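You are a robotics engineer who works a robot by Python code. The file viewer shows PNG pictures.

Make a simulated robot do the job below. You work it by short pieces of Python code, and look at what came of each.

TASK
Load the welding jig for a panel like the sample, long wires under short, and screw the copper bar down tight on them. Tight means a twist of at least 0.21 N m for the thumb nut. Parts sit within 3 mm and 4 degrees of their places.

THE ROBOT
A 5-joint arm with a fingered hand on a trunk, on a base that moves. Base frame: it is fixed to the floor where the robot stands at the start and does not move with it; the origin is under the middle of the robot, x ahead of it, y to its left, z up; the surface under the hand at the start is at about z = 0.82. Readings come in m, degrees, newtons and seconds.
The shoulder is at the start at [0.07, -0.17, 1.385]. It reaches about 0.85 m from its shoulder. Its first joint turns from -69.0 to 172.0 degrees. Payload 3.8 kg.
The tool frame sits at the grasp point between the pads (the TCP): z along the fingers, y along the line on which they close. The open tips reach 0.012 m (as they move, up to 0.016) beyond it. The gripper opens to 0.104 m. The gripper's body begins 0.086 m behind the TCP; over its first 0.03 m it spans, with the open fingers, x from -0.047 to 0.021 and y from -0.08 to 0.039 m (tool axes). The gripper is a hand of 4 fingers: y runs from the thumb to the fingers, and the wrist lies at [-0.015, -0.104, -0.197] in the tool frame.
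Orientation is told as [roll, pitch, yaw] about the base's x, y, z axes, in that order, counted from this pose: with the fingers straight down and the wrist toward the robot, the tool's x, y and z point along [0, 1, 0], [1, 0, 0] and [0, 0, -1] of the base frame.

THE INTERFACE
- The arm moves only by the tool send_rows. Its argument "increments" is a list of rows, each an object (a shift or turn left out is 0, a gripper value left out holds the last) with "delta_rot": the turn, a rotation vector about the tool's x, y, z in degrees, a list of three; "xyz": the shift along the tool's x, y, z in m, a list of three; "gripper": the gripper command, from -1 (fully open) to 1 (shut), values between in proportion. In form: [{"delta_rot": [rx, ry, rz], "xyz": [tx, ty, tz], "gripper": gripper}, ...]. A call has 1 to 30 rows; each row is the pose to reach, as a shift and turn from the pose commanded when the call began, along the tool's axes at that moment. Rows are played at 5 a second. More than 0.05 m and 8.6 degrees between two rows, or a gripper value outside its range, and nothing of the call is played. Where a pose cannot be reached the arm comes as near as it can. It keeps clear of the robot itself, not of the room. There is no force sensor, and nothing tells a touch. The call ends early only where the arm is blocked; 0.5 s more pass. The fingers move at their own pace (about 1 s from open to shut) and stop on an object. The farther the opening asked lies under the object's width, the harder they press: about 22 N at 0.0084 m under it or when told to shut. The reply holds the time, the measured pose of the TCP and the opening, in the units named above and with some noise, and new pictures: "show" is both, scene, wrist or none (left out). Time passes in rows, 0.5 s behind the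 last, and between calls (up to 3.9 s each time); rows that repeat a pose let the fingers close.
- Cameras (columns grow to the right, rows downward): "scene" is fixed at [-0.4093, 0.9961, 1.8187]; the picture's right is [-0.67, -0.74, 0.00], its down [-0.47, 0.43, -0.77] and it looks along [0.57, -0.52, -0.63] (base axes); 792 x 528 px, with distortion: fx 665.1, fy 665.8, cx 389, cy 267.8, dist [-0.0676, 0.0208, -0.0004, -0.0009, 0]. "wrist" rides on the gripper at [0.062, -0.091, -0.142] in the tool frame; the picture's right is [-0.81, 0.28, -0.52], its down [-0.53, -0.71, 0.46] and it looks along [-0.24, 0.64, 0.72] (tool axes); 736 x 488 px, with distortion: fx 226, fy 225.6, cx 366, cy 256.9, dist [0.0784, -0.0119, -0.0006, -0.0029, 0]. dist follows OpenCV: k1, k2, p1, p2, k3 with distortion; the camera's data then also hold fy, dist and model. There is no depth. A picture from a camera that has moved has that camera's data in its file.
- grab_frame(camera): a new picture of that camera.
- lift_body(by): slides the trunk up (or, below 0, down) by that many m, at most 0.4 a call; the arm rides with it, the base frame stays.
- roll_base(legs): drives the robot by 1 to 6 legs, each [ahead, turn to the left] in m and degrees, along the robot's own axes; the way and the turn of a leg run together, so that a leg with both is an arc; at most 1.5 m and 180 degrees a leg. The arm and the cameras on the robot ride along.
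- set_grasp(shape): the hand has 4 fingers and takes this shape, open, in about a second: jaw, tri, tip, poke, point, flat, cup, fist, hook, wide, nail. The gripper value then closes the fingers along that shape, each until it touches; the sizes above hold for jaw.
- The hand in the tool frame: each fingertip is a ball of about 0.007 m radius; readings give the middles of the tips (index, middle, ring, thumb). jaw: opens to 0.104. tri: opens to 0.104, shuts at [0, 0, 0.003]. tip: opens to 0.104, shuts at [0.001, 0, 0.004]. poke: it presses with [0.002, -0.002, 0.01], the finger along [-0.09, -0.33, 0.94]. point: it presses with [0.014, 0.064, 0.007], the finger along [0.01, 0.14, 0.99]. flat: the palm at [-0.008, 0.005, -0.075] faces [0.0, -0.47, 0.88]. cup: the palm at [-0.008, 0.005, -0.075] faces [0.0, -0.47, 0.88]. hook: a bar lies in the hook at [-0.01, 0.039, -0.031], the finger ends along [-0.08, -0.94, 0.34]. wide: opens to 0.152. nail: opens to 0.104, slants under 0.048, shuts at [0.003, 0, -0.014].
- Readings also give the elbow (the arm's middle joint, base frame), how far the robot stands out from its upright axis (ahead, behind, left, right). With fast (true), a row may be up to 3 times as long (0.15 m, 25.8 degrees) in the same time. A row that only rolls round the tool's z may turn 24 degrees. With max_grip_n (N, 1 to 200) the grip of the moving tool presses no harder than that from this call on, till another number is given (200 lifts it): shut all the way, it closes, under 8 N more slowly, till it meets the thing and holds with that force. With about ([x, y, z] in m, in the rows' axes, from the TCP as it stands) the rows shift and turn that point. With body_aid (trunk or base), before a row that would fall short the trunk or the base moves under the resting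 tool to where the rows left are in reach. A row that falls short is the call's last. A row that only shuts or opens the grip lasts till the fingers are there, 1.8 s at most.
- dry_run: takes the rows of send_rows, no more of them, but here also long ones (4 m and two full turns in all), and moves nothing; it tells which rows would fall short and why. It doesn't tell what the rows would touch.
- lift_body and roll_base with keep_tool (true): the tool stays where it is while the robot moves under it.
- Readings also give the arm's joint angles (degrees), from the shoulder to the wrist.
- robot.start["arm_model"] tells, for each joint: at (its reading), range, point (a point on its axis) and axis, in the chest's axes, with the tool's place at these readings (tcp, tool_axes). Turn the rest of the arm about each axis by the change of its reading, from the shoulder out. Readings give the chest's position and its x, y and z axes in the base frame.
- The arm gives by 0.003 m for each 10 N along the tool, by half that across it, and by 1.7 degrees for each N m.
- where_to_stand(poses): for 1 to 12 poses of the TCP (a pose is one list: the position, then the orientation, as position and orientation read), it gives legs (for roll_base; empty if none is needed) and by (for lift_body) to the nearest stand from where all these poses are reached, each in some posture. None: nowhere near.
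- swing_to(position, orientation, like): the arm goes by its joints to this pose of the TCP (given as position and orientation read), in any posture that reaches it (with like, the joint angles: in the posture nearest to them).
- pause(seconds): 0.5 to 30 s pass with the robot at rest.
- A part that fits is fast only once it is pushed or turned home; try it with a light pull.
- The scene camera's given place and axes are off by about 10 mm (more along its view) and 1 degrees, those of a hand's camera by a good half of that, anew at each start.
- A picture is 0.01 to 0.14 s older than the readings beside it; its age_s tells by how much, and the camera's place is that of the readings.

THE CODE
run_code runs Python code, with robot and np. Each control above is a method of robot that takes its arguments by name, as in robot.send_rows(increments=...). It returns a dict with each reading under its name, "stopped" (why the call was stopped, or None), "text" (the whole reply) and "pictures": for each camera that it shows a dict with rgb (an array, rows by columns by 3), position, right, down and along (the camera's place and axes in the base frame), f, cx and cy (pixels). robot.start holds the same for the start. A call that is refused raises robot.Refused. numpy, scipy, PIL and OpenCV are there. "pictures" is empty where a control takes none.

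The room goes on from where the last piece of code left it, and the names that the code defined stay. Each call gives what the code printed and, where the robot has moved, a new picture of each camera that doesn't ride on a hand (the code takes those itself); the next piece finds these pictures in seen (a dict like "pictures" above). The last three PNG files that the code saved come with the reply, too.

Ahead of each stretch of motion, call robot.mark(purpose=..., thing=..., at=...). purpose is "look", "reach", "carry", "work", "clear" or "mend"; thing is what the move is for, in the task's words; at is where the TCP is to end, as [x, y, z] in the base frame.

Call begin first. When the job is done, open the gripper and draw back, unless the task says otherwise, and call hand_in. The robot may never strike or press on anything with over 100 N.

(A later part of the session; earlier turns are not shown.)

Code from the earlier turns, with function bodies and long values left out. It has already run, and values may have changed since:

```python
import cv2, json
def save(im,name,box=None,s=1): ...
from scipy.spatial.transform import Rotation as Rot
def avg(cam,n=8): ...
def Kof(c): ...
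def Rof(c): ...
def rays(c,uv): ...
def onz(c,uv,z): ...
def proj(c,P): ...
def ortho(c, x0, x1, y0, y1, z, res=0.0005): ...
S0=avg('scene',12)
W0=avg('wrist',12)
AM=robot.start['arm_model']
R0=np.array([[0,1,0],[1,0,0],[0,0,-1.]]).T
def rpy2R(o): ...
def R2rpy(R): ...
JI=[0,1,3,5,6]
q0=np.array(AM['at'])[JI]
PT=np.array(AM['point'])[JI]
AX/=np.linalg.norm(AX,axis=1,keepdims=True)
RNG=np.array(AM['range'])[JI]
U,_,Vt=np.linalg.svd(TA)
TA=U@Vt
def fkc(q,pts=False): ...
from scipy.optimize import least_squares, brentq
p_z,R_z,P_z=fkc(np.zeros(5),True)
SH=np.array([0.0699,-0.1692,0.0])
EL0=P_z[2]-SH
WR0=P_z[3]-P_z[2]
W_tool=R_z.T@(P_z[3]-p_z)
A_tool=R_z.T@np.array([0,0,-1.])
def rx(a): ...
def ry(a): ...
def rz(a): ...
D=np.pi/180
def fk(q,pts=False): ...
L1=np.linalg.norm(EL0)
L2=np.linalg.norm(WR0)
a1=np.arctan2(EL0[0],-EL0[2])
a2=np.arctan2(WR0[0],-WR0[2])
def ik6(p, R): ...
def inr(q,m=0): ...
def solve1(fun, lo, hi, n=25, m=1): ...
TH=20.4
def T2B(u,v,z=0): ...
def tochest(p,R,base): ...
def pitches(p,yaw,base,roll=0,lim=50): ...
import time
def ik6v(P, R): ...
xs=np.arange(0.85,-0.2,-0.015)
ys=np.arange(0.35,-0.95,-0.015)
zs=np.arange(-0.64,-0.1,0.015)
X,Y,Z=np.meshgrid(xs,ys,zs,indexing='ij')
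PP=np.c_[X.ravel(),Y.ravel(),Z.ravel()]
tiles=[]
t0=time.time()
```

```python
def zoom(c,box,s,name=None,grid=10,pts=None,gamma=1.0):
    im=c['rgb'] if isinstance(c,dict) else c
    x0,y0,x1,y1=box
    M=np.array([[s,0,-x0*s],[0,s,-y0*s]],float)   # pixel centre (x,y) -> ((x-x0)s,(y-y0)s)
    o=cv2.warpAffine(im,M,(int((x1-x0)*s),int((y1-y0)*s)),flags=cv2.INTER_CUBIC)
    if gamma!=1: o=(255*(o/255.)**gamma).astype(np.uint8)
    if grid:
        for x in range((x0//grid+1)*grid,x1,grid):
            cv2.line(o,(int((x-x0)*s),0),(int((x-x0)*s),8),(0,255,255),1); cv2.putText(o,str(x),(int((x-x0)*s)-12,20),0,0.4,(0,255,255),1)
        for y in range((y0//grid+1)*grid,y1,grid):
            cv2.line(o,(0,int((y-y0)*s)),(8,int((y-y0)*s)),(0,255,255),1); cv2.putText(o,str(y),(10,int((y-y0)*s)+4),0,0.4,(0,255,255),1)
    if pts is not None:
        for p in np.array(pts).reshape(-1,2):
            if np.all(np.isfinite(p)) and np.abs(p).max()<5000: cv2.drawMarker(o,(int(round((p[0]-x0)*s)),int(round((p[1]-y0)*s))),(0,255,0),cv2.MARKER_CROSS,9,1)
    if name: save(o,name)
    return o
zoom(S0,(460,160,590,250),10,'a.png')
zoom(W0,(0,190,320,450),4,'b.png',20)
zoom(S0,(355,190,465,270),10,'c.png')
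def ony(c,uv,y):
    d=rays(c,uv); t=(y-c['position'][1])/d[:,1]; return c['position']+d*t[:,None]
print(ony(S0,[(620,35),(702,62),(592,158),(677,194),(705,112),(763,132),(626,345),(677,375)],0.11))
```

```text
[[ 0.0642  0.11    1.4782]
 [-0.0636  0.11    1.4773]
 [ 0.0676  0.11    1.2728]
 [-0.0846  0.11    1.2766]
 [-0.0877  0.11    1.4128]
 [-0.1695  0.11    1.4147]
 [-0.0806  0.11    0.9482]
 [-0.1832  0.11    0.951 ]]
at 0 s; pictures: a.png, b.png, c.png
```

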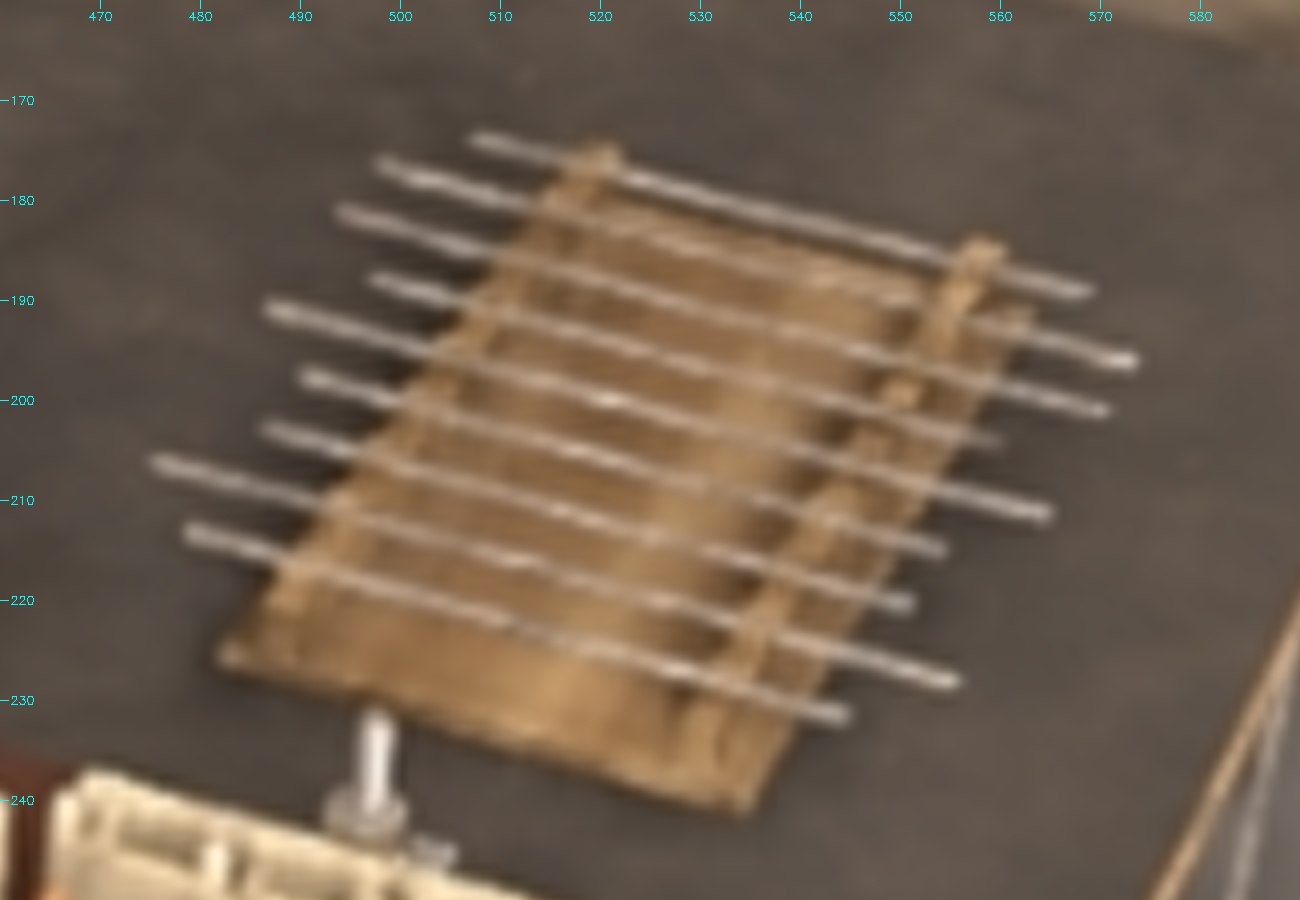

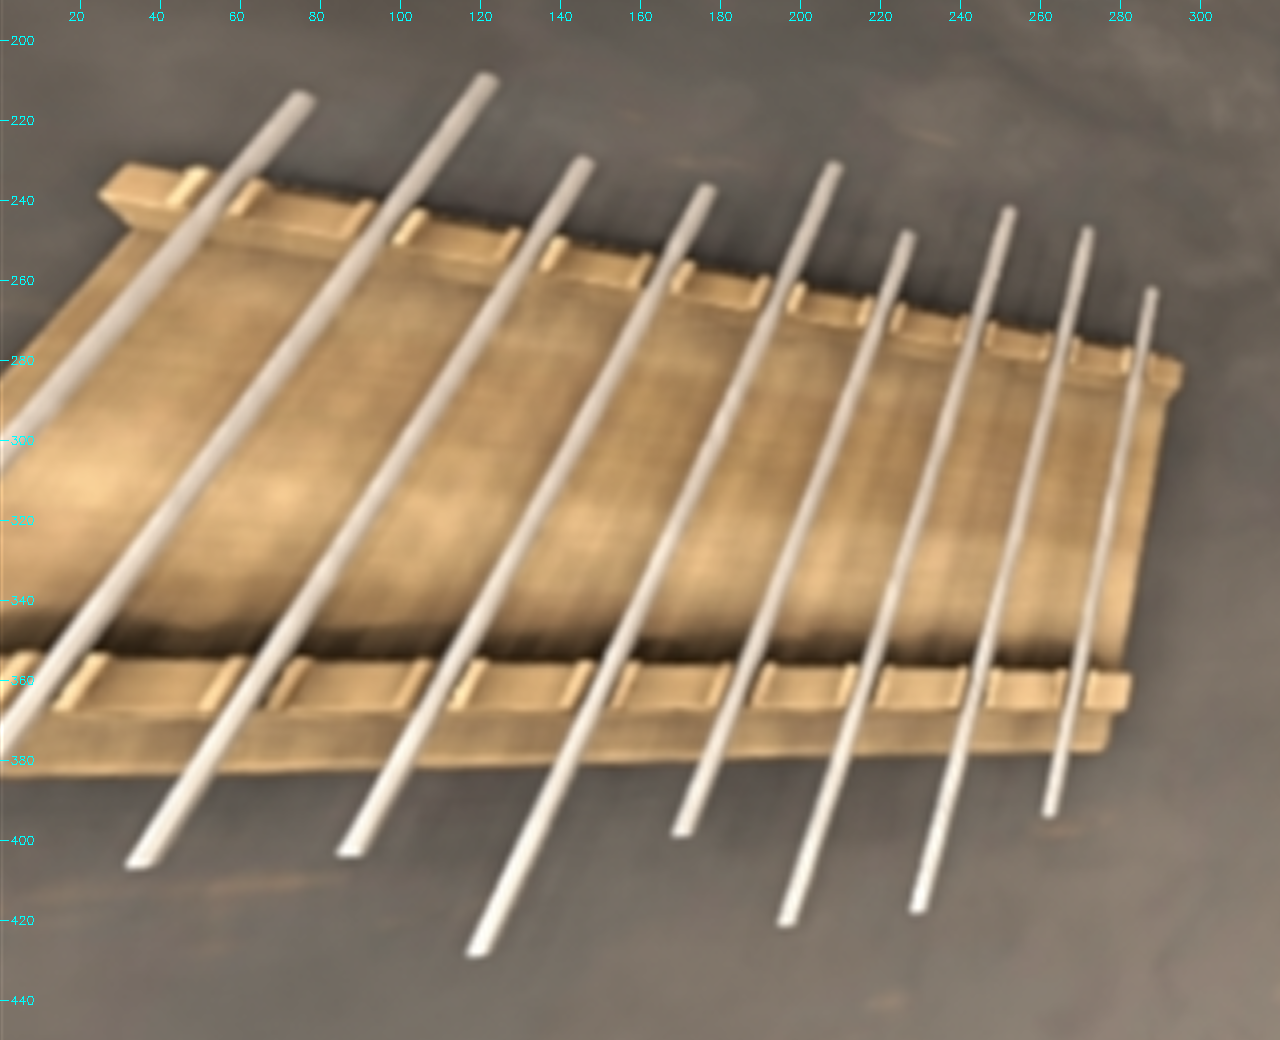

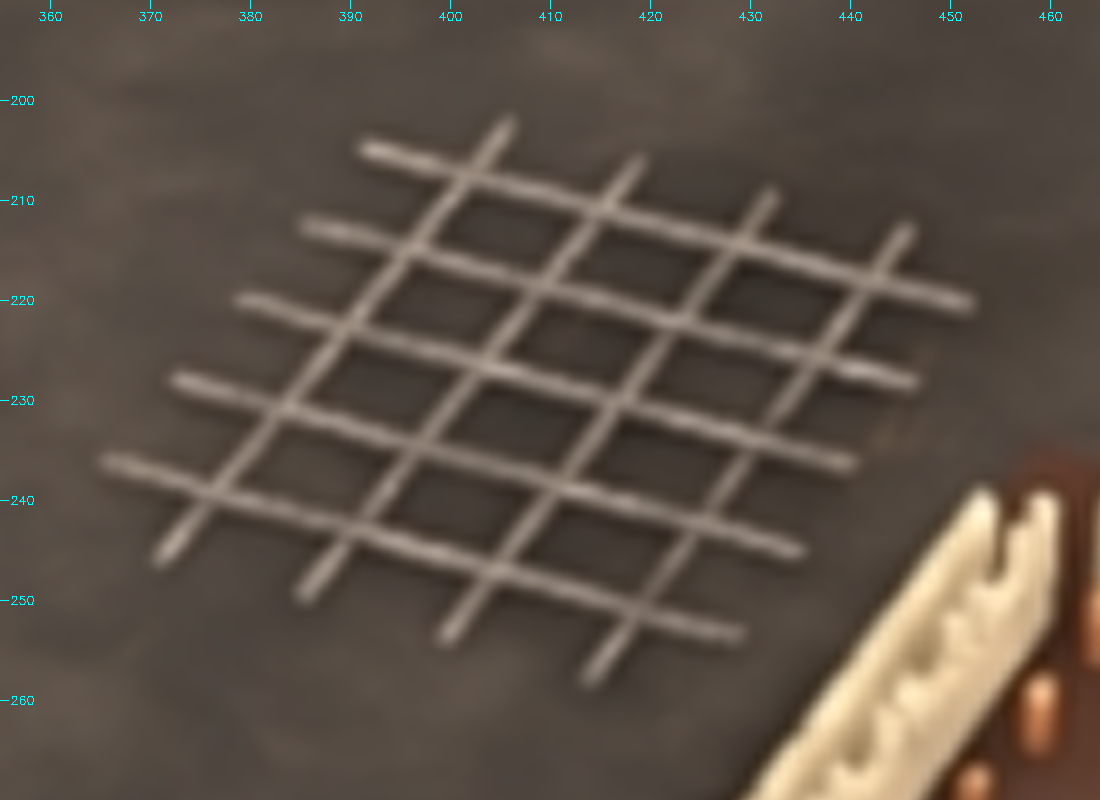

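```python
PICS={'S0':S0,'W0':W0}
OBS=[]
def ob(pic,name,u,v,s=0.5): OBS.append((pic,name,float(u),float(v),s))
for i,(a,b) in enumerate([((478.5,213.2),(544.7,231.5)),((475.2,206.0),(555.6,228.2)),((486.3,202.8),(551.2,220.5)),((490.2,197.5),(554.4,215.0)),((486.7,190.8),(565.0,211.6)),((497.2,187.8),(560.0,204.2)),((493.7,181.0),(570.8,201.2)),((497.6,176.2),(573.6,196.3)),((507.2,173.7),(569.2,189.3))]):
    ob('S0',f'w{i}a',*a); ob('S0',f'w{i}b',*b)
for n,uv in dict(w0a=(76,214.2),w1a=(122,209.5),w2a=(146,230),w3a=(177,237),w2b=(34.5,406),w3b=(87.2,403.2),w4a=(208.7,231.2),w4b=(119.2,428.5),w5a=(227,248.2),w5b=(170.5,398.2),w6a=(252.5,242),w6b=(196.7,420.7),w7a=(272,247.2),w7b=(229.2,417.5),w8a=(288,262.5),w8b=(262.2,393.7),
   s4a=(131.3,98.3),s4b=(71.3,175.3),s3a=(92.3,82.3),s3b=(15.3,161.3),s2a=(50.3,63.8),l0=(150.8,120.8),l1=(140.8,135.8),l2=(129.8,153.3),l3=(117.3,172.3),tc0=(373,166),tc1=(390,459)).items(): ob('W0',n,*uv,0.6 if n[0]!='t' else 1.2)
for n,uv in dict(s4a=(391,204.7),s4b=(452.3,220.4),s3a=(385,212.2),s3b=(446.7,228.3),s2a=(378.5,219.7),l0=(406,202),l1=(419.2,205.7),l2=(432.5,209),l3=(446,212.5),tc0=(415,124),tc1=(612,172)).items(): ob('S0',n,*uv,0.5 if n[0]!='t' else 1.2)
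def adj(c,x):
    c=dict(c); R=Rof(c); c['position']=c['position']+R@x[:3]; R=R@Rot.from_rotvec(x[3:]).as_matrix()
    c['right'],c['down'],c['along']=R.T; return c
names=sorted({o[1] for o in OBS})
def f(x):
    cs=adj(S0,x[:6]); cw=adj(W0,x[6:12]); zt,zw=x[12:14]; P=x[14:].reshape(-1,2)
    zz={'w':zw,'s':zt+0.006,'l':zt+0.002,'t':zt}
    r=[x[:3]/0.012,x[3:6]/(1*D),x[6:9]/0.004,x[9:12]/(0.5*D),[(zt-0.82)/0.005]]
    for pic,n,u,v,s in OBS:
        r.append((proj(cs if pic=='S0' else cw,[*P[names.index(n)],zz[n[0]]])[0]-[u,v])/s)
    return np.concatenate(r)
x0=np.r_[np.zeros(12),0.82,0.845,np.concatenate([onz(S0,[o[2:4] for o in OBS if o[0]=='S0' and o[1]==n],0.83)[0,:2] for n in names])]
sol=least_squares(f,x0); x=sol.x; print(sol.cost,len(sol.fun),x[:3],x[3:6]/D,x[6:9],x[9:12]/D,x[12:14])
XS=x[:6].copy(); XW=x[6:12].copy(); P=dict(zip(names,x[14:].reshape(-1,2)))
def B2T(p): p=np.array(p,float); return p@rz(TH*D)[:p.shape[-1],:p.shape[-1]]
for i in range(9):
    a,b=P[f'w{i}a'],P[f'w{i}b']; print(i,B2T((a+b)/2),round(np.linalg.norm(a-b),4),round(np.degrees(np.arctan2(*(a-b)[::-1])),2))
SC=adj(S0,XS)
print(B2T(onz(SC,[(415,124),(612,172),(112,408),(440,527)],0.82)))
print(B2T(onz(SC,[(205,408),(268,432),(236,375),(351,426)],0.828)))
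print(B2T(onz(SC,[(405.5,307.7),(495.5,339),(540,258.5),(459,235)],0.832)))
```

```text
11.5419491509628 125 [-0.0037 -0.0069  0.0041] [-0.2462 -0.7615  0.047 ] [ 0.001  -0.0008 -0.0027] [-0.1362 -0.5518  0.0772] [0.8152 0.8392]
0 [ 0.3408 -0.2766] 0.1754 21.12
1 [ 0.3407 -0.3029] 0.2155 20.78
2 [ 0.3404 -0.3299] 0.176 20.66
3 [ 0.3404 -0.358 ] 0.1759 20.53
4 [ 0.3405 -0.3853] 0.2158 20.63
5 [ 0.3407 -0.4117] 0.1757 20.72
6 [ 0.3408 -0.4392] 0.2161 20.6
7 [ 0.3406 -0.4667] 0.2153 20.53
8 [ 0.3404 -0.4938] 0.176 20.59
[[ 0.8054 -0.6754  0.82  ]
 [ 0.1725 -0.6717  0.82  ]
 [ 0.8181  0.6171  0.82  ]
 [ 0.1629  0.5474  0.82  ]]
[[0.6537 0.537  0.828 ]
 [0.5158 0.5263 0.828 ]
 [0.6524 0.4436 0.828 ]
 [0.3886 0.4448 0.828 ]]
[[ 0.4404  0.1203  0.832 ]
 [ 0.2321  0.12    0.832 ]
 [ 0.2324 -0.1782  0.832 ]
 [ 0.4406 -0.1761  0.832 ]]
at 0 s; pictures: none, as the robot has not moved
```

```python
TH=20.6
def rzv(t):
    M=np.zeros((len(t),3,3)); M[:,0,0]=M[:,1,1]=np.cos(t); M[:,0,1]=-np.sin(t); M[:,1,0]=np.sin(t); M[:,2,2]=1; return M
def minpitch(Bs,p,yaw,ts=np.arange(-30,40.1,5),m=3,axis='y'):
    # Bs (N,4) table-frame stands; returns signed tilt nearest 0 (nan if none) and joints
    N=len(Bs); Rb=rzv(-Bs[:,2]*D); pc=np.einsum('nij,nj->ni',Rb,np.array(p)-Bs[:,[0,1,3]])
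    Qs=[];Rs=[]
    for t in ts:
        Q,RS=ik6v(pc,Rb@(rz(yaw*D)@(ry(t*D) if axis=='y' else rx(t*D))@R0)); Qs.append(Q);Rs.append(RS)
    Qs=np.array(Qs);Rs=np.array(Rs)
    best=np.full(N,np.nan); bq=np.full((N,5),np.nan)
    for i in range(len(ts)-1):
        for b in (0,1):
            r0,r1=Rs[i,b],Rs[i+1,b]; c=(r0*r1<=0)&(np.abs(r0-r1)<30)
            fr=r0/(r0-r1+1e-12); t=ts[i]+fr*(ts[i+1]-ts[i]); q=Qs[i,b]+fr[:,None]*(Qs[i+1,b]-Qs[i,b])
            c&=np.all((q>=RNG[:,0]+m)&(q<=RNG[:,1]-m),1)&(np.abs(Qs[i+1,b]-Qs[i,b]).max(1)<60)
            c&=~(np.abs(best)<np.abs(t)); best[c]=t[c]; bq[c]=q[c]
    return best,bq
G=np.array(np.meshgrid(np.arange(-0.3,0.11,0.04),np.arange(-0.35,0.5,0.04),np.arange(-50,91,10),np.arange(1.08,1.49,0.04),indexing='ij')).reshape(4,-1).T
print(len(G)); t0=time.time()
import warnings; warnings.filterwarnings('ignore')
res={}
for yr in (90,-90):
    idx=np.arange(len(G))
    poses=[((0.34,-0.494,0.84),yr),((0.34,-0.277,0.84),yr),((0.336,0.046,0.86),yr),((0.336,-0.106,0.86),yr),((0.393,-0.03,0.855),0),((0.279,-0.03,0.855),0)]
    T=[];QQ=[]
    for p,y in poses:
        t,q=minpitch(G[idx],p,y); k=np.isfinite(t); idx=idx[k]; T=[a[k] for a in T]+[t[k]]; QQ=[a[k] for a in QQ]+[q[k]]
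    print(yr,len(idx),time.time()-t0)
    if len(idx):
        T=np.array(T).T; o=np.argsort(np.abs(T).max(1))[:10]
        for j in o: print(G[idx[j]],T[j].round())
        print(np.array(QQ)[:,o[0]].round())
```

```text
39930
90 0 3.1167569160461426
-90 581 6.412540912628174
[-0.14  0.13 30.    1.4 ] [-16. -13.  17.   1.  -6.   3.]
[-0.18 -0.07 50.    1.48] [-18.  -9.  18.   4.   6.  14.]
[-0.02  0.21 20.    1.4 ] [-17. -12.  19.   2.  -3.   8.]
[ 0.02  0.17 30.    1.44] [-18. -11.  21.   3.   7.  16.]
[ 0.02  0.21 20.    1.4 ] [-19. -12.  21.   2.   1.  11.]
[-0.02  0.25 10.    1.36] [-16. -11.  21.   2. -12.   2.]
[-0.26 -0.03 40.    1.4 ] [-14.  -6.  21.   7.  -2.   5.]
[-0.26 -0.03 40.    1.36] [-21.  -9.  20.   6.  -5.   3.]
[ 0.02  0.25 10.    1.36] [-19. -12.  21.   2.  -7.   6.]
[-0.14 -0.07 50.    1.48] [-21.  -9.  20.   5.   9.  17.]
[[   1.   50.   18.  -43.  108.]
 [ -16.   42.   77.  -88.  122.]
 [  -1.   17.   98. -107.  119.]
 [  -9.   31.   95. -104.  120.]
 [ -22.   36.   99.  -45.   53.]
 [ -37.   36.  114.  -52.   58.]]
at 0 s; pictures: none, as the robot has not moved
```

```python
xs=np.arange(0.1,0.66,0.02); ys=np.arange(-0.8,0.01,0.02); zs=np.arange(-0.62,-0.25,0.02)
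X,Y,Z=np.meshgrid(xs,ys,zs,indexing='ij'); PP=np.c_[X.ravel(),Y.ravel(),Z.ravel()]
Bs=np.c_[-PP[:,0],-PP[:,1],np.zeros(len(PP)),-PP[:,2]]
yaws=np.arange(-120,131,10); t0=time.time()
RT=[];QT=[]
for y in yaws:
    t,q=minpitch(Bs,(0,0,0),y,ts=np.arange(-30,30.1,5),axis='x'); RT.append(t);QT.append(q)
RT=np.array(RT);QT=np.array(QT); print(time.time()-t0)
for n in (7,10,13,15):
    best=[]
    for i in range(len(yaws)-n+1):
        seg=RT[i:i+n]; sp=seg.max(0)-seg.min(0); jump=np.abs(np.diff(QT[i:i+n],axis=0)).max((0,2))
        cost=sp+0.3*np.abs(seg).max(0)+100*(jump>25); cost[~np.isfinite(cost)]=1e9; j=cost.argmin(); best.append((cost[j],i,j))
    best.sort(); print('range',(n-1)*10)
    for c,i,j in best[:4]:
        if c<1e8: print('  ',PP[j],yaws[i],RT[i:i+n,j].round(),QT[i,j].round(),QT[i+n-1,j].round())
```

```text
24.58586287498474
range 60
   [ 0.28 -0.46 -0.5 ] -120 [13. 12. 12. 12. 11. 11.  9.] [ -21.   38.  109. -101.  134.] [-47.  61. 113. -55. 113.]
   [ 0.24 -0.66 -0.6 ] -90 [-23. -24. -25. -25. -25. -24. -25.] [  8.  41.  36. -60.  70.] [-21.  48.  59. -23.  46.]
   [ 0.32 -0.56 -0.54] -110 [-20. -19. -19. -19. -20. -21. -22.] [ 13.  37.  57. -95.  87.] [-14.  44.  85. -66.  56.]
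   [ 0.34 -0.48 -0.48] -20 [-26. -26. -27. -26. -25. -25. -27.] [-29.  52. 109. -64.  44.] [-48.  73.  97.  -0.  26.]
range 90
   [ 0.28 -0.22 -0.38] 30 [ 8.  4.  0. -5.  6.  2. -1. -3. -5. -5.] [-57.  96. 140. -27.  76.] [-63. 136. 124.  19.  24.]
   [ 0.34 -0.56 -0.5 ] -120 [-22. -21. -21. -21. -22. -23. -24. -26. -28. -30.] [  22.   38.   51. -103.   89.] [-20.  50.  93. -61.  43.]
   [ 0.3  -0.32 -0.44] -30 [11. 11.  9.  6.  2. -2. -7.  6.  1. -4.] [-47.  58. 132. -53.  88.] [-61.  99. 115.   5.  46.]
   [ 0.3  -0.32 -0.44] -20 [11.  9.  6.  2. -2. -7.  6.  1. -4. -8.] [-50.  66. 130. -45.  89.] [-62. 100. 115.   8.  36.]
range 120
   [ 0.26 -0.5  -0.56] -120 [ 12.  10.   8.   6.   5.  -9.   3.   1.   4.  -6.  -9. -12. -15.] [-21.  38.  94. -87. 134.] [-44.  55.  92. -17.  45.]
   [ 0.26 -0.5  -0.56] -110 [ 10.   8.   6.   5.  -9.   3.   1.   4.  -6.  -9. -12. -15. -18.] [-24.  39.  96. -81. 127.] [-44.  55.  90. -10.  36.]
   [ 0.3  -0.32 -0.44] -30 [ 11.  11.   9.   6.   2.  -2.  -7.   6.   1.  -4.  -8. -13. -19.] [-47.  58. 132. -53.  88.] [-63. 100. 112.  16.  13.]
   [ 0.26 -0.5  -0.56] -100 [  8.   6.   5.  -9.   3.   1.   4.  -6.  -9. -12. -15. -18. -22.] [-27.  41.  97. -76. 120.] [-45.  55.  88.  -4.  26.]
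range 140
   [ 0.26 -0.5  -0.56] -120 [ 12.  10.   8.   6.   5.  -9.   3.   1.   4.  -6.  -9. -12. -15. -18. -22.] [-21.  38.  94. -87. 134.] [-45.  55.  88.  -4.  26.]
   [ 0.26 -0.5  -0.56] -110 [ 10.   8.   6.   5.  -9.   3.   1.   4.  -6.  -9. -12. -15. -18. -22. -27.] [-24.  39.  96. -81. 127.] [-45.  55.  86.   3.  16.]
   [ 0.34 -0.24 -0.36] -20 [ 29.  25.  20.  15.  10.   6.   2.  -2.   1.  -3.  -7. -10. -13. -17. -24.] [-47.  76. 140. -41. 110.] [-56. 122. 119.  25.   8.]
   [ 0.38 -0.32 -0.38] -60 [ 13.   2.  -4.  -9.   1.  12.   6.   1.  -4.  -9.   8.   3.  -1.  -6. -10.] [-15.  34. 135. -96.  80.] [-54. 115. 109.  20.  42.]
at 0 s; pictures: none, as the robot has not moved
```

```python
def tiltneed(PP,yaw,r0=0,p0=0,sp=1.0,sr=2.0,it=4):
    # min-norm (pitch,roll) correction for chest-frame points; returns (2,N,2), q (2,N,5)
    N=len(PP); out=[];qs=[]
    for b in (0,1):
        x=np.zeros((N,2))
        def ev(x):
            R=rz(yaw*D)@Rot.from_euler('xy',np.c_[r0+x[:,1],p0+x[:,0]],degrees=True).as_matrix()@R0
            Q,RS=ik6v(PP,R); return Q[b],RS[b]
        for k in range(it):
            q,r=ev(x); r=np.nan_to_num(r,nan=90); g=np.c_[np.nan_to_num(ev(x+[.05,0])[1],nan=90)-r,np.nan_to_num(ev(x+[0,.05])[1],nan=90)-r]/.05
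            S=np.array([sp,sr])**2; lam=((g*x).sum(1)-r)/((g*g*S).sum(1)+1e-9); x=np.clip(g*S*lam[:,None],-45,45)
        q,r=ev(x); ok=(np.abs(r)<0.2)&np.all((q>=RNG[:,0]+2)&(q<=RNG[:,1]-2),1); x[~ok]=np.nan
        out.append(x);qs.append(q)
    out=np.array(out);qs=np.array(qs); c=np.nan_to_num(np.hypot(out[...,0]/sp,out[...,1]/sr),nan=1e6); b=c.argmin(0); i=np.arange(N)
    return out[b,i],qs[b,i],c[b,i]
xs=np.arange(0.16,0.56,0.02); ys=np.arange(-0.7,-0.1,0.02); zs=np.arange(-0.62,-0.29,0.02)
X,Y,Z=np.meshgrid(xs,ys,zs,indexing='ij'); PP=np.c_[X.ravel(),Y.ravel(),Z.ravel()]
yaws=np.arange(-135,121,15); t0=time.time()
TN=[tiltneed(PP,y) for y in yaws]; print(time.time()-t0)
XT=np.array([t[0] for t in TN]);QT=np.array([t[1] for t in TN]);CT=np.array([t[2] for t in TN])
for n in (7,9,11,13):
    best=[]
    for i in range(len(yaws)-n+1):
        cost=CT[i:i+n].max(0)+100*(np.abs(np.diff(QT[i:i+n],axis=0)).max((0,2))>40); j=cost.argmin(); best.append((cost[j],i,j))
    best.sort(); print('range',(n-1)*15)
    for c,i,j in best[:3]:
        print('  ',round(c,1),PP[j],yaws[i],'p',XT[i:i+n,j,0].round(),'r',XT[i:i+n,j,1].round(),QT[i,j].round(),QT[i+n-1,j].round())
```

```text
18.7227942943573
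range 90
   1.1 [ 0.28 -0.44 -0.52] -120 p [-1.  1.  1.  1.  1.  0. -0.] r [ 1. -0. -0.  0.  0. -0.  0.] [ -13.   33.  102. -108.  122.] [-45.  57. 109. -40.  80.]
   1.1 [ 0.28 -0.44 -0.52] -105 p [ 1.  1.  1.  1.  0. -0. -1.] r [-0. -0.  0.  0. -0.  0. -0.] [ -18.   35.  106. -100.  112.] [-48.  62. 106. -26.  73.]
   1.3 [ 0.28 -0.42 -0.5 ] -75 p [ 1.  1.  0.  1.  1.  1. -1.] r [ 0.  0. -0. -0. -1. -0. -1.] [-30.  42. 117. -85.  97.] [-55.  74. 104.  -5.  61.]
range 120
   1.6 [ 0.28 -0.42 -0.5 ] -105 p [ 1.  2.  1.  1.  0.  1.  1.  1. -1.] r [-1. -0.  0.  0. -0. -0. -1. -0. -1.] [ -18.   35.  111. -106.  112.] [-55.  74. 104.  -5.  61.]
   2.2 [ 0.3  -0.44 -0.5 ] -120 p [-1.  0.  0. -0. -1. -2. -2. -1. -2.] r [ 1. -0.  0. -0. -0.  0.  1.  1. -1.] [  -9.   33.  102. -112.  120.] [-51.  70. 104. -15.  69.]
   2.4 [ 0.3  -0.42 -0.48] -90 p [ 1. -0. -1. -2. -1.  0.  2.  1. -1.] r [ 0. -0. -0.  0.  1. -1. -2.  3. -4.] [ -20.   38.  116. -100.  102.] [-57.  83. 102.   3.  56.]
range 150
   4.1 [ 0.28 -0.44 -0.5 ] -120 p [-2. -1. -0. -1. -1. -0.  1.  2.  3. -0. -2.] r [ 2.  0.  0. -0.  0.  0. -1. -2. -0. -0. -8.] [ -13.   34.  105. -111.  123.] [-56.  76.  99.   5.  47.]
   5.2 [ 0.28 -0.46 -0.52] -135 p [-3. -2. -1. -1. -1. -1. -1. -0. -0. -2. -3.] r [ 6.  2.  1.  0.  0.  0.  0.  0.  0. -2. -8.] [  -9.   33.   96. -112.  135.] [-51.  66.  97.  -3.  50.]
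   5.5 [ 0.3  -0.44 -0.48] -105 p [-1. -1. -2. -3. -2. -1.  1.  4.  1. -0. -0.] r [  0.  -0.  -1.  -1.   2.   1.  -2.  -5.   5.  -3. -11.] [ -14.   37.  110. -108.  111.] [-58.  84.  98.  11.  41.]
range 180
   8.1 [ 0.24 -0.48 -0.52] -135 p [-5. -5. -4. -3. -2.  0.  2.  4.  6.  3.  0. -1. -0.] r [ 12.   7.   4.   2.   1.  -0.  -2.  -5.  -5.   9.   1.  -7. -16.] [ -18.   36.  101. -107.  143.] [-58.  72.  89.  18.  26.]
   11.2 [ 0.28 -0.4  -0.48] -105 p [ 2.  2.  2.  1.  0.  1.  2.  4.  2.  0. -0.  1.  5.] r [ -1.  -0.   0.   0.  -0.  -1.  -3.  -5.  12.   4.  -5. -13. -20.] [ -17.   34.  116. -111.  112.] [-63.  89. 103.  13.  12.]
   13.3 [ 0.28 -0.44 -0.5 ] -120 p [-2. -1. -0. -1. -1. -0.  1.  2.  3. -0. -2. -1.  1.] r [  2.   0.   0.  -0.   0.   0.  -1.  -2.  -0.  -0.  -8. -16. -26.] [ -13.   34.  105. -111.  123.] [-56.  73.  97.  14.  10.]
at 0 s; pictures: none, as the robot has not moved
```

```python
def arc(b,leg):
    L,a=leg; h=b[2]*D; a_=a*D
    ch=L*(np.sinc(a_/2/np.pi)); return np.array([b[0]+ch*np.cos(h+a_/2),b[1]+ch*np.sin(h+a_/2),b[2]+a])
cands=[(L,a) for L in np.arange(-0.36,-0.05,0.02) for a in np.arange(40,90,2.5)]
hs=np.arange(1.28,1.485,0.02)
G=np.array([[*arc([0,0,-TH],c),h] for c in cands for h in hs])
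longs=[((0.34,v,0.84),-90) for v in (-0.303,-0.467)]+[((u,-0.03,0.855),0) for u in (0.279,0.393)]
shorts=[((0.34,v,0.84),-90) for v in (-0.277,-0.494)]+[((0.336,v,0.86),-90) for v in (0.046,-0.106)]
def tab(poses):
    T=np.array([minpitch(G,p,y)[0] for p,y in poses]).T
    H=np.array([minpitch(G,np.array(p)+[0,0,0.06],y)[0] for p,y in poses]).T
    c=np.abs(T).max(1); c[~np.isfinite(H).all(1)]=np.nan
    return T.reshape(len(cands),len(hs),-1),H.reshape(len(cands),len(hs),-1),np.nan_to_num(c,nan=99).reshape(len(cands),len(hs))
TL,HL,cL=tab(longs); TS,HS,cS=tab(shorts)
tot=np.maximum(cL.min(1),cS.min(1))+0.3*cL.min(1)
for j in np.argsort(tot)[:12]:
    a=cL[j].argmin(); b=cS[j].argmin()
    print(np.round(cands[j],2),arc([0,0,-TH],cands[j]).round(2),'long h',hs[a].round(2),TL[j,a].round(),HL[j,a].round(),'short h',hs[b].round(2),TS[j,b].round(),HS[j,b].round())
print(B2T(onz(SC,[(555,370),(571,329)],0.0)))
```

```text
[-0.2 65. ] [-0.19 -0.04 44.4 ] long h 1.48 [ -8. -14.  13.   5.] [-13. -23.  10.   3.] short h 1.46 [ -8. -17.  20.   6.] [-13. -27.  18.   3.]
[-0.22 65.  ] [-0.2  -0.04 44.4 ] long h 1.46 [ -9. -16.  11.   4.] [-14. -24.   8.   0.] short h 1.46 [ -7. -15.  20.   6.] [-12. -25.  18.   3.]
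[-0.26 60.  ] [-0.24 -0.04 39.4 ] long h 1.44 [-4. -9.  9.  3.] [ -9. -19.   6.  -1.] short h 1.42 [ -4. -13.  23.   9.] [ -8. -22.  22.   7.]
[-0.24 62.5 ] [-0.22 -0.04 41.9 ] long h 1.44 [ -7. -15.  10.   3.] [-13. -23.   7.  -1.] short h 1.44 [ -6. -14.  21.   8.] [-10. -24.  20.   5.]
[-0.2 62.5] [-0.19 -0.04 41.9 ] long h 1.48 [ -5. -12.  14.   6.] [-11. -21.  11.   3.] short h 1.46 [ -5. -15.  22.   8.] [-11. -24.  21.   5.]
[-0.16 65.  ] [-0.15 -0.03 44.4 ] long h 1.48 [ -9. -17.  15.   8.] [-15. -25.  13.   4.] short h 1.48 [ -7. -17.  21.   7.] [-12. -26.  20.   4.]
[-0.24 60.  ] [-0.23 -0.04 39.4 ] long h 1.46 [-3. -8. 11.  4.] [ -8. -18.   8.   1.] short h 1.44 [ -3. -12.  23.  10.] [ -8. -21.  22.   7.]
[-0.18 62.5 ] [-0.17 -0.03 41.9 ] long h 1.48 [ -6. -14.  15.   7.] [-12. -22.  12.   4.] short h 1.46 [ -6. -17.  23.   8.] [-11. -25.  21.   5.]
[-0.22 60.  ] [-0.21 -0.03 39.4 ] long h 1.46 [ -4. -11.  12.   5.] [ -9. -20.   9.   2.] short h 1.44 [ -4. -15.  24.  10.] [ -9. -23.  22.   7.]
[-0.26 57.5 ] [-0.25 -0.04 36.9 ] long h 1.42 [ -3. -11.   9.   2.] [ -8. -18.   6.  -1.] short h 1.42 [ -1. -10.  25.  12.] [ -6. -19.  24.   9.]
[-0.14 65.  ] [-0.13 -0.03 44.4 ] long h 1.46 [-11. -20.  16.   7.] [-17. -28.  13.   4.] short h 1.48 [ -7. -18.  22.   7.] [-13. -27.  21.   4.]
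[-0.2 60. ] [-0.19 -0.03 39.4 ] long h 1.46 [ -5. -13.  14.   6.] [-10. -21.  11.   3.] short h 1.46 [ -3. -13.  24.  10.] [ -8. -22.  23.   7.]
[[ 0.2008 -0.6317  0.    ]
 [ 0.2069 -0.8645  0.    ]]
at 0 s; pictures: none, as the robot has not moved
```

```python
LOG=[]
def rec(r,show=True):
    global RD
    RD=r; LOG.append({k:v for k,v in r.items() if k!='pictures'})
    if show: print('stopped:',r['stopped'],'| t',r.get('time'),'pos',r.get('position'),'ori',r.get('orientation'),'w',r.get('gripper_width'),'q',r.get('joint angles'),'base',r.get('robot x, y, heading'),'chest',r.get('chest position'))
    return r
robot.mark(purpose='reach',thing='long wire',at=[0.425,-0.164,0.84])
r=rec(robot.roll_base(legs=[[-0.21,60]])); print(r['text'])
W1=avg('wrist',8); S1=avg('scene',8); PICS.update(W1=W1,S1=S1)
print({k:v for k,v in W1.items() if k!='rgb'})
save(W1['rgb'],'a.png',None,2)
```

```text
stopped: None | t 3.1 pos [0.3948, 0.1149, 1.028] ori [-0.1, -0.1, 60.1] w 0.1035 q [-53.0, 121.6, 0.0, 109.7, 0.0, -19.7, 121.7] base [-0.176, -0.1026, 60.3] chest [-0.1762, -0.1021, 1.3841]
time: 3.1
position: [0.3948, 0.1149, 1.028]
orientation: [-0.1, -0.1, 60.1]
gripper_width: 0.1035
shape: jaw
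fingertips: [[0.006, 0.0586, 0.0031], [-0.0105, 0.0592, 0.0047], [-0.0281, 0.0593, 0.0005], [0.0001, -0.0588, 0.0016]]
joint angles: [-53.0, 121.6, 0.0, 109.7, 0.0, -19.7, 121.7]
elbow: [0.3367, -0.1303, 1.4682]
trunk travel left (down, up): [-0.837, 0.103]
robot x, y, heading: [-0.176, -0.1026, 60.3]
stands out: [0.549, 0.272, 0.309, 0.534]
chest position: [-0.1762, -0.1021, 1.3841]
chest axes: [[0.4991, 0.8665, -0.0003], [-0.8665, 0.4991, 0.0006], [0.0007, -0.0001, 1.0]]
{'position': array([0.2953, 0.0681, 1.1699]), 'right': array([ 0.8404, -0.167 ,  0.5155]), 'down': array([ 0.1038, -0.8841, -0.4555]), 'along': array([ 0.5318,  0.4364, -0.7258]), 'f': 226.0, 'cx': 366.0, 'cy': 256.9, 'fy': 225.6, 'dist': array([ 0.0784, -0.0119, -0.0006, -0.0029,  0.    ]), 'model': 'radial', 'age_s': 0.129}
at 3 s; pictures: scene, a.png
```

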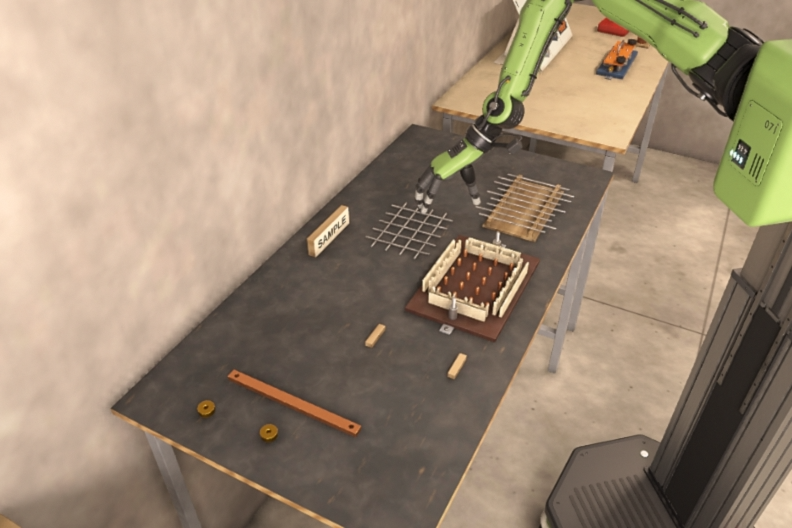

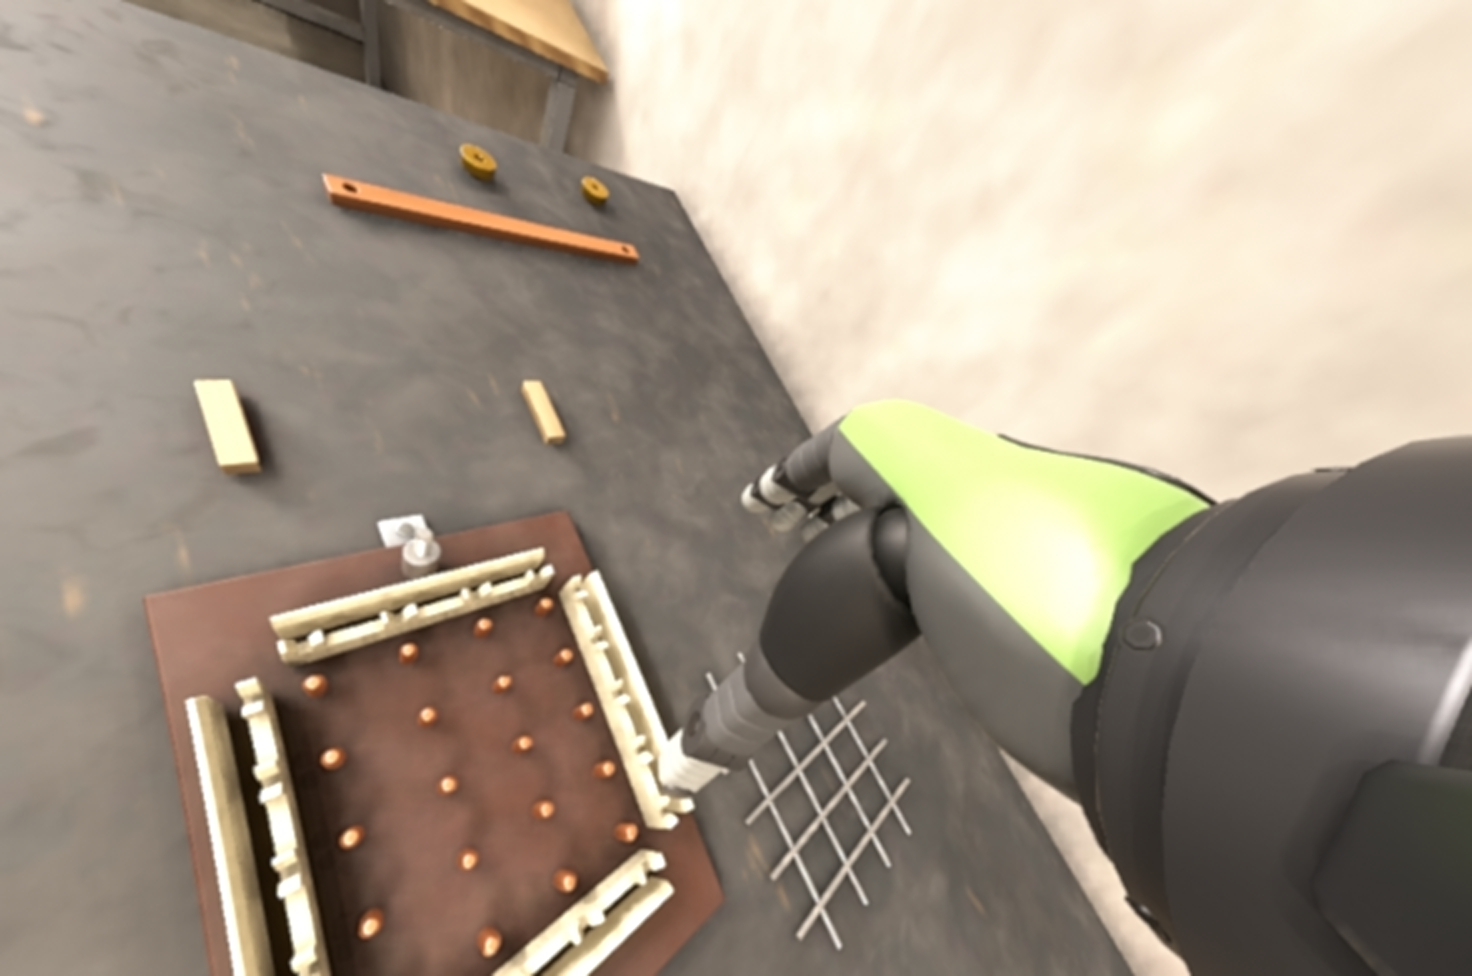

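```python
r=rec(robot.lift_body(by=0.09))
r=rec(robot.set_grasp(shape='tri')); print(r['fingertips'])
W2=avg('wrist',8); S2=avg('scene',8); PICS.update(W2=W2,S2=S2)
zoom(W1,(60,240,370,488),4.5,'a.png',20)
zoom(W2,(60,220,370,488),4.5,'b.png',20)
zoom(S2,(400,70,560,210),7,'c.png',20)
```

```text
stopped: None | t 4.8 pos [0.3953, 0.1145, 1.1182] ori [0.0, -0.2, 60.1] w 0.1035 q [-52.9, 121.4, 0.0, 109.8, 0.0, -19.7, 121.4] base [-0.1759, -0.1025, 60.3] chest [-0.1766, -0.1033, 1.474]
stopped: None | t 5.7 pos [0.3932, 0.1148, 1.1182] ori [0.0, -0.2, 60.1] w 0.102 q [-52.9, 121.4, 0.0, 109.8, 0.0, -19.7, 121.4] base [-0.1759, -0.1025, 60.3] chest [-0.1771, -0.1033, 1.4741]
[[0.0082, 0.0584, 0.0027], [-0.0081, 0.059, 0.0038], [-0.0256, -0.0061, -0.0519], [-0.0008, -0.0599, 0.002]]
at 6 s; pictures: scene, a.png, b.png, c.png
```

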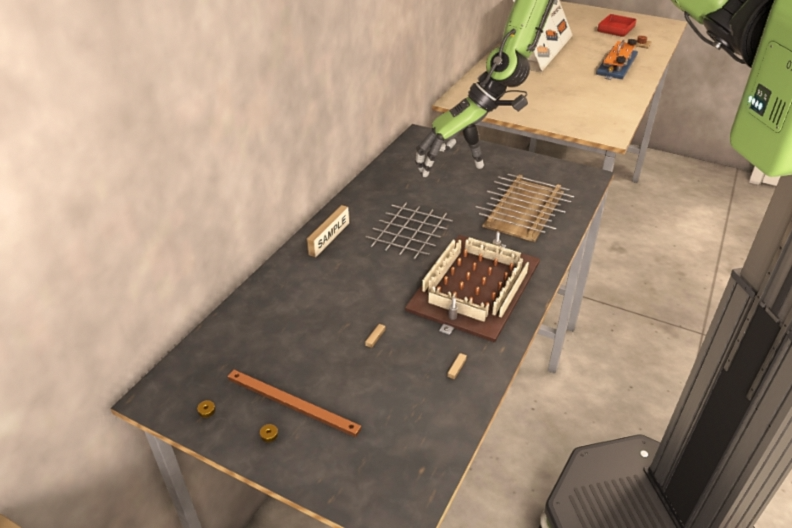

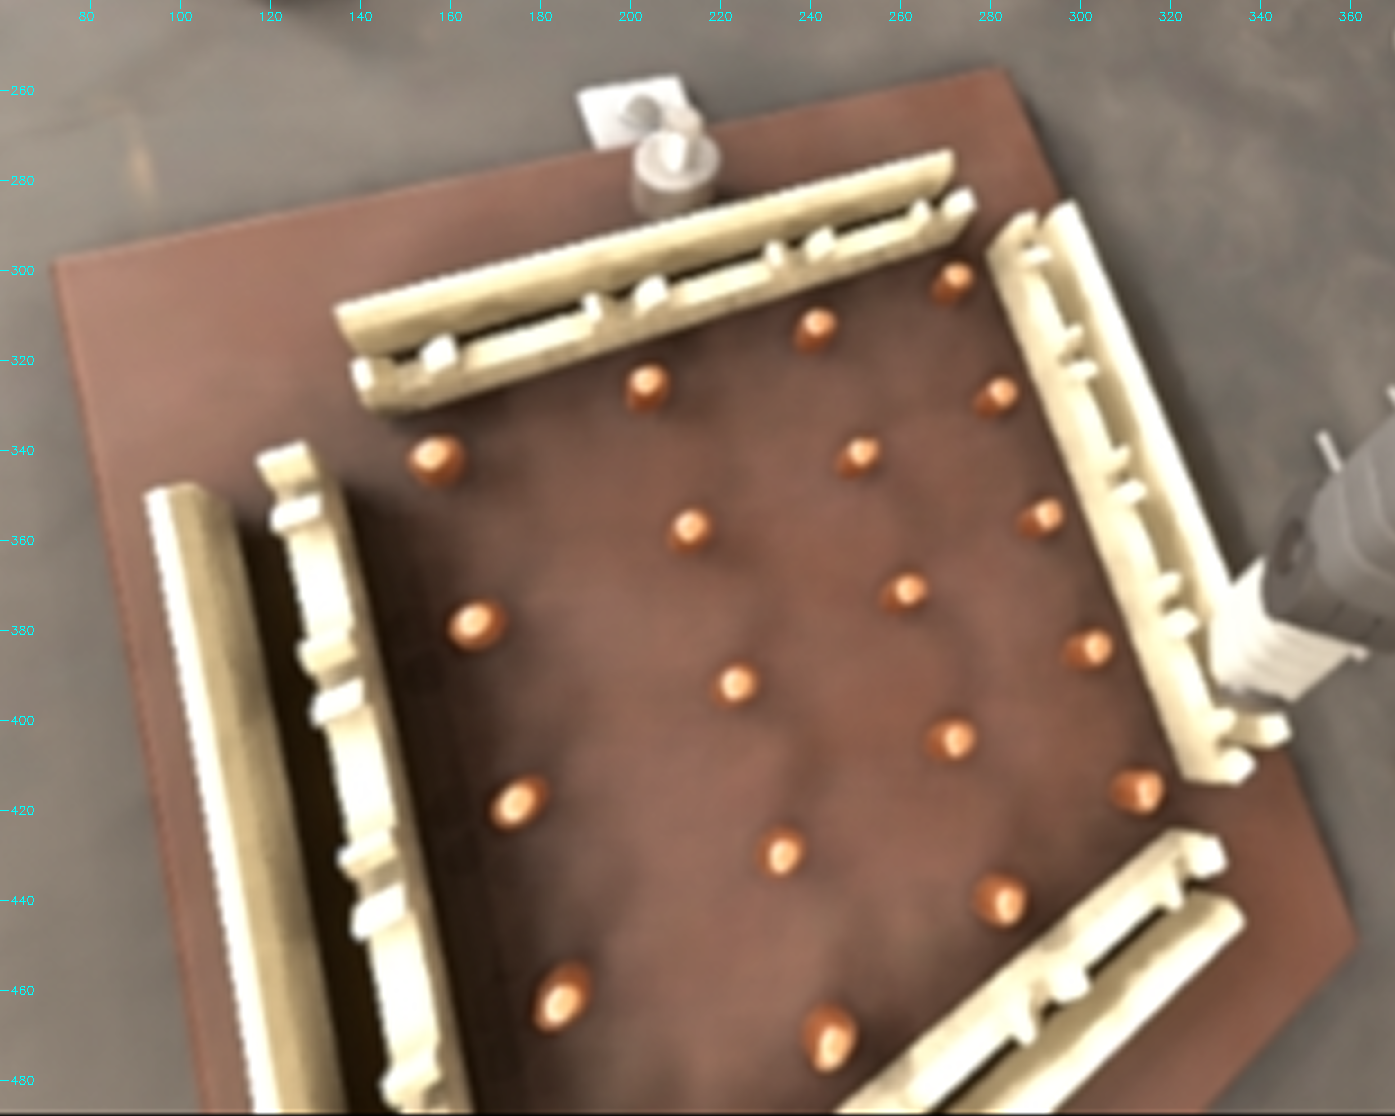

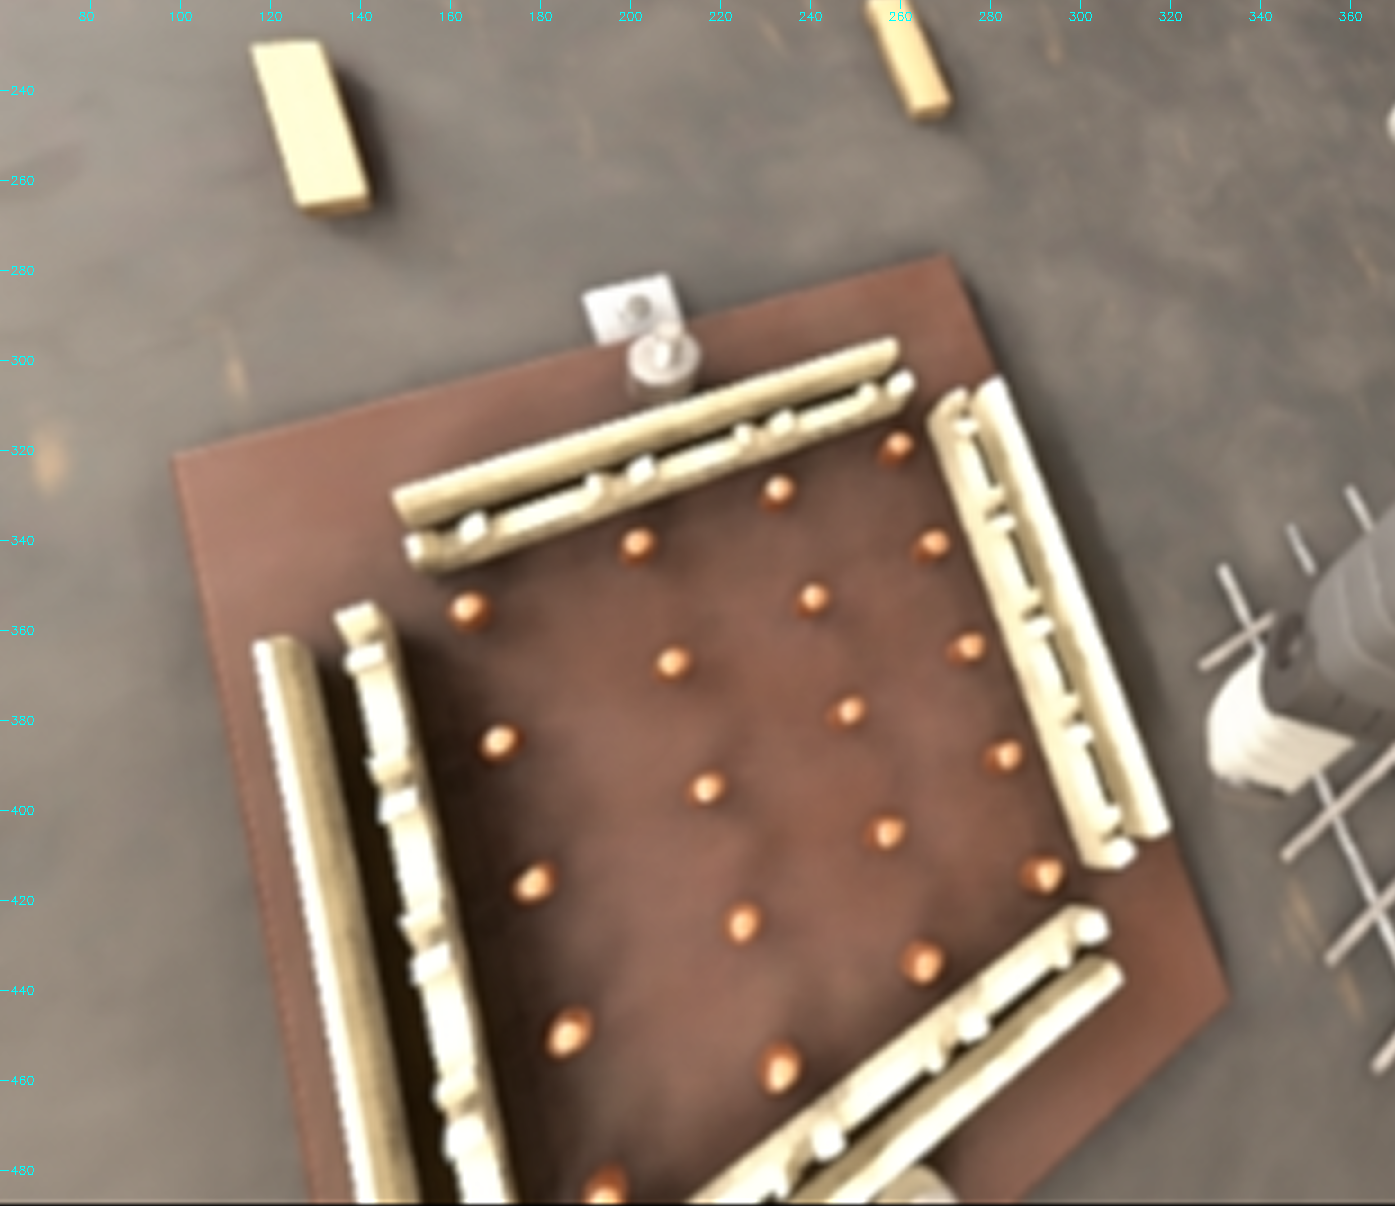

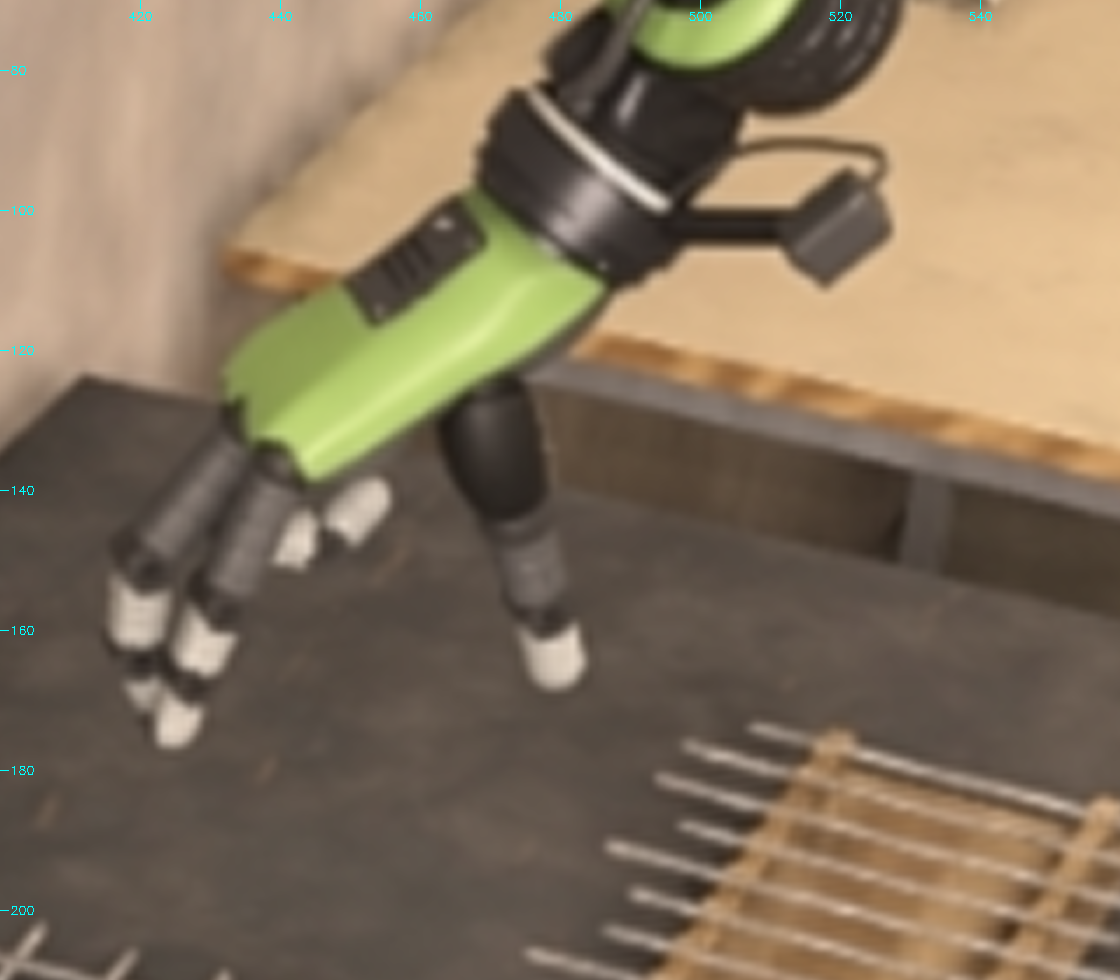

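```python
zoom(W1,(150,55,350,145),7,'a.png',20)
zoom(W2,(150,95,350,185),7,'b.png',20)
zoom(S0,(185,360,375,450),7,'c.png',20)
```

```text
at 6 s; pictures: a.png, b.png, c.png
```

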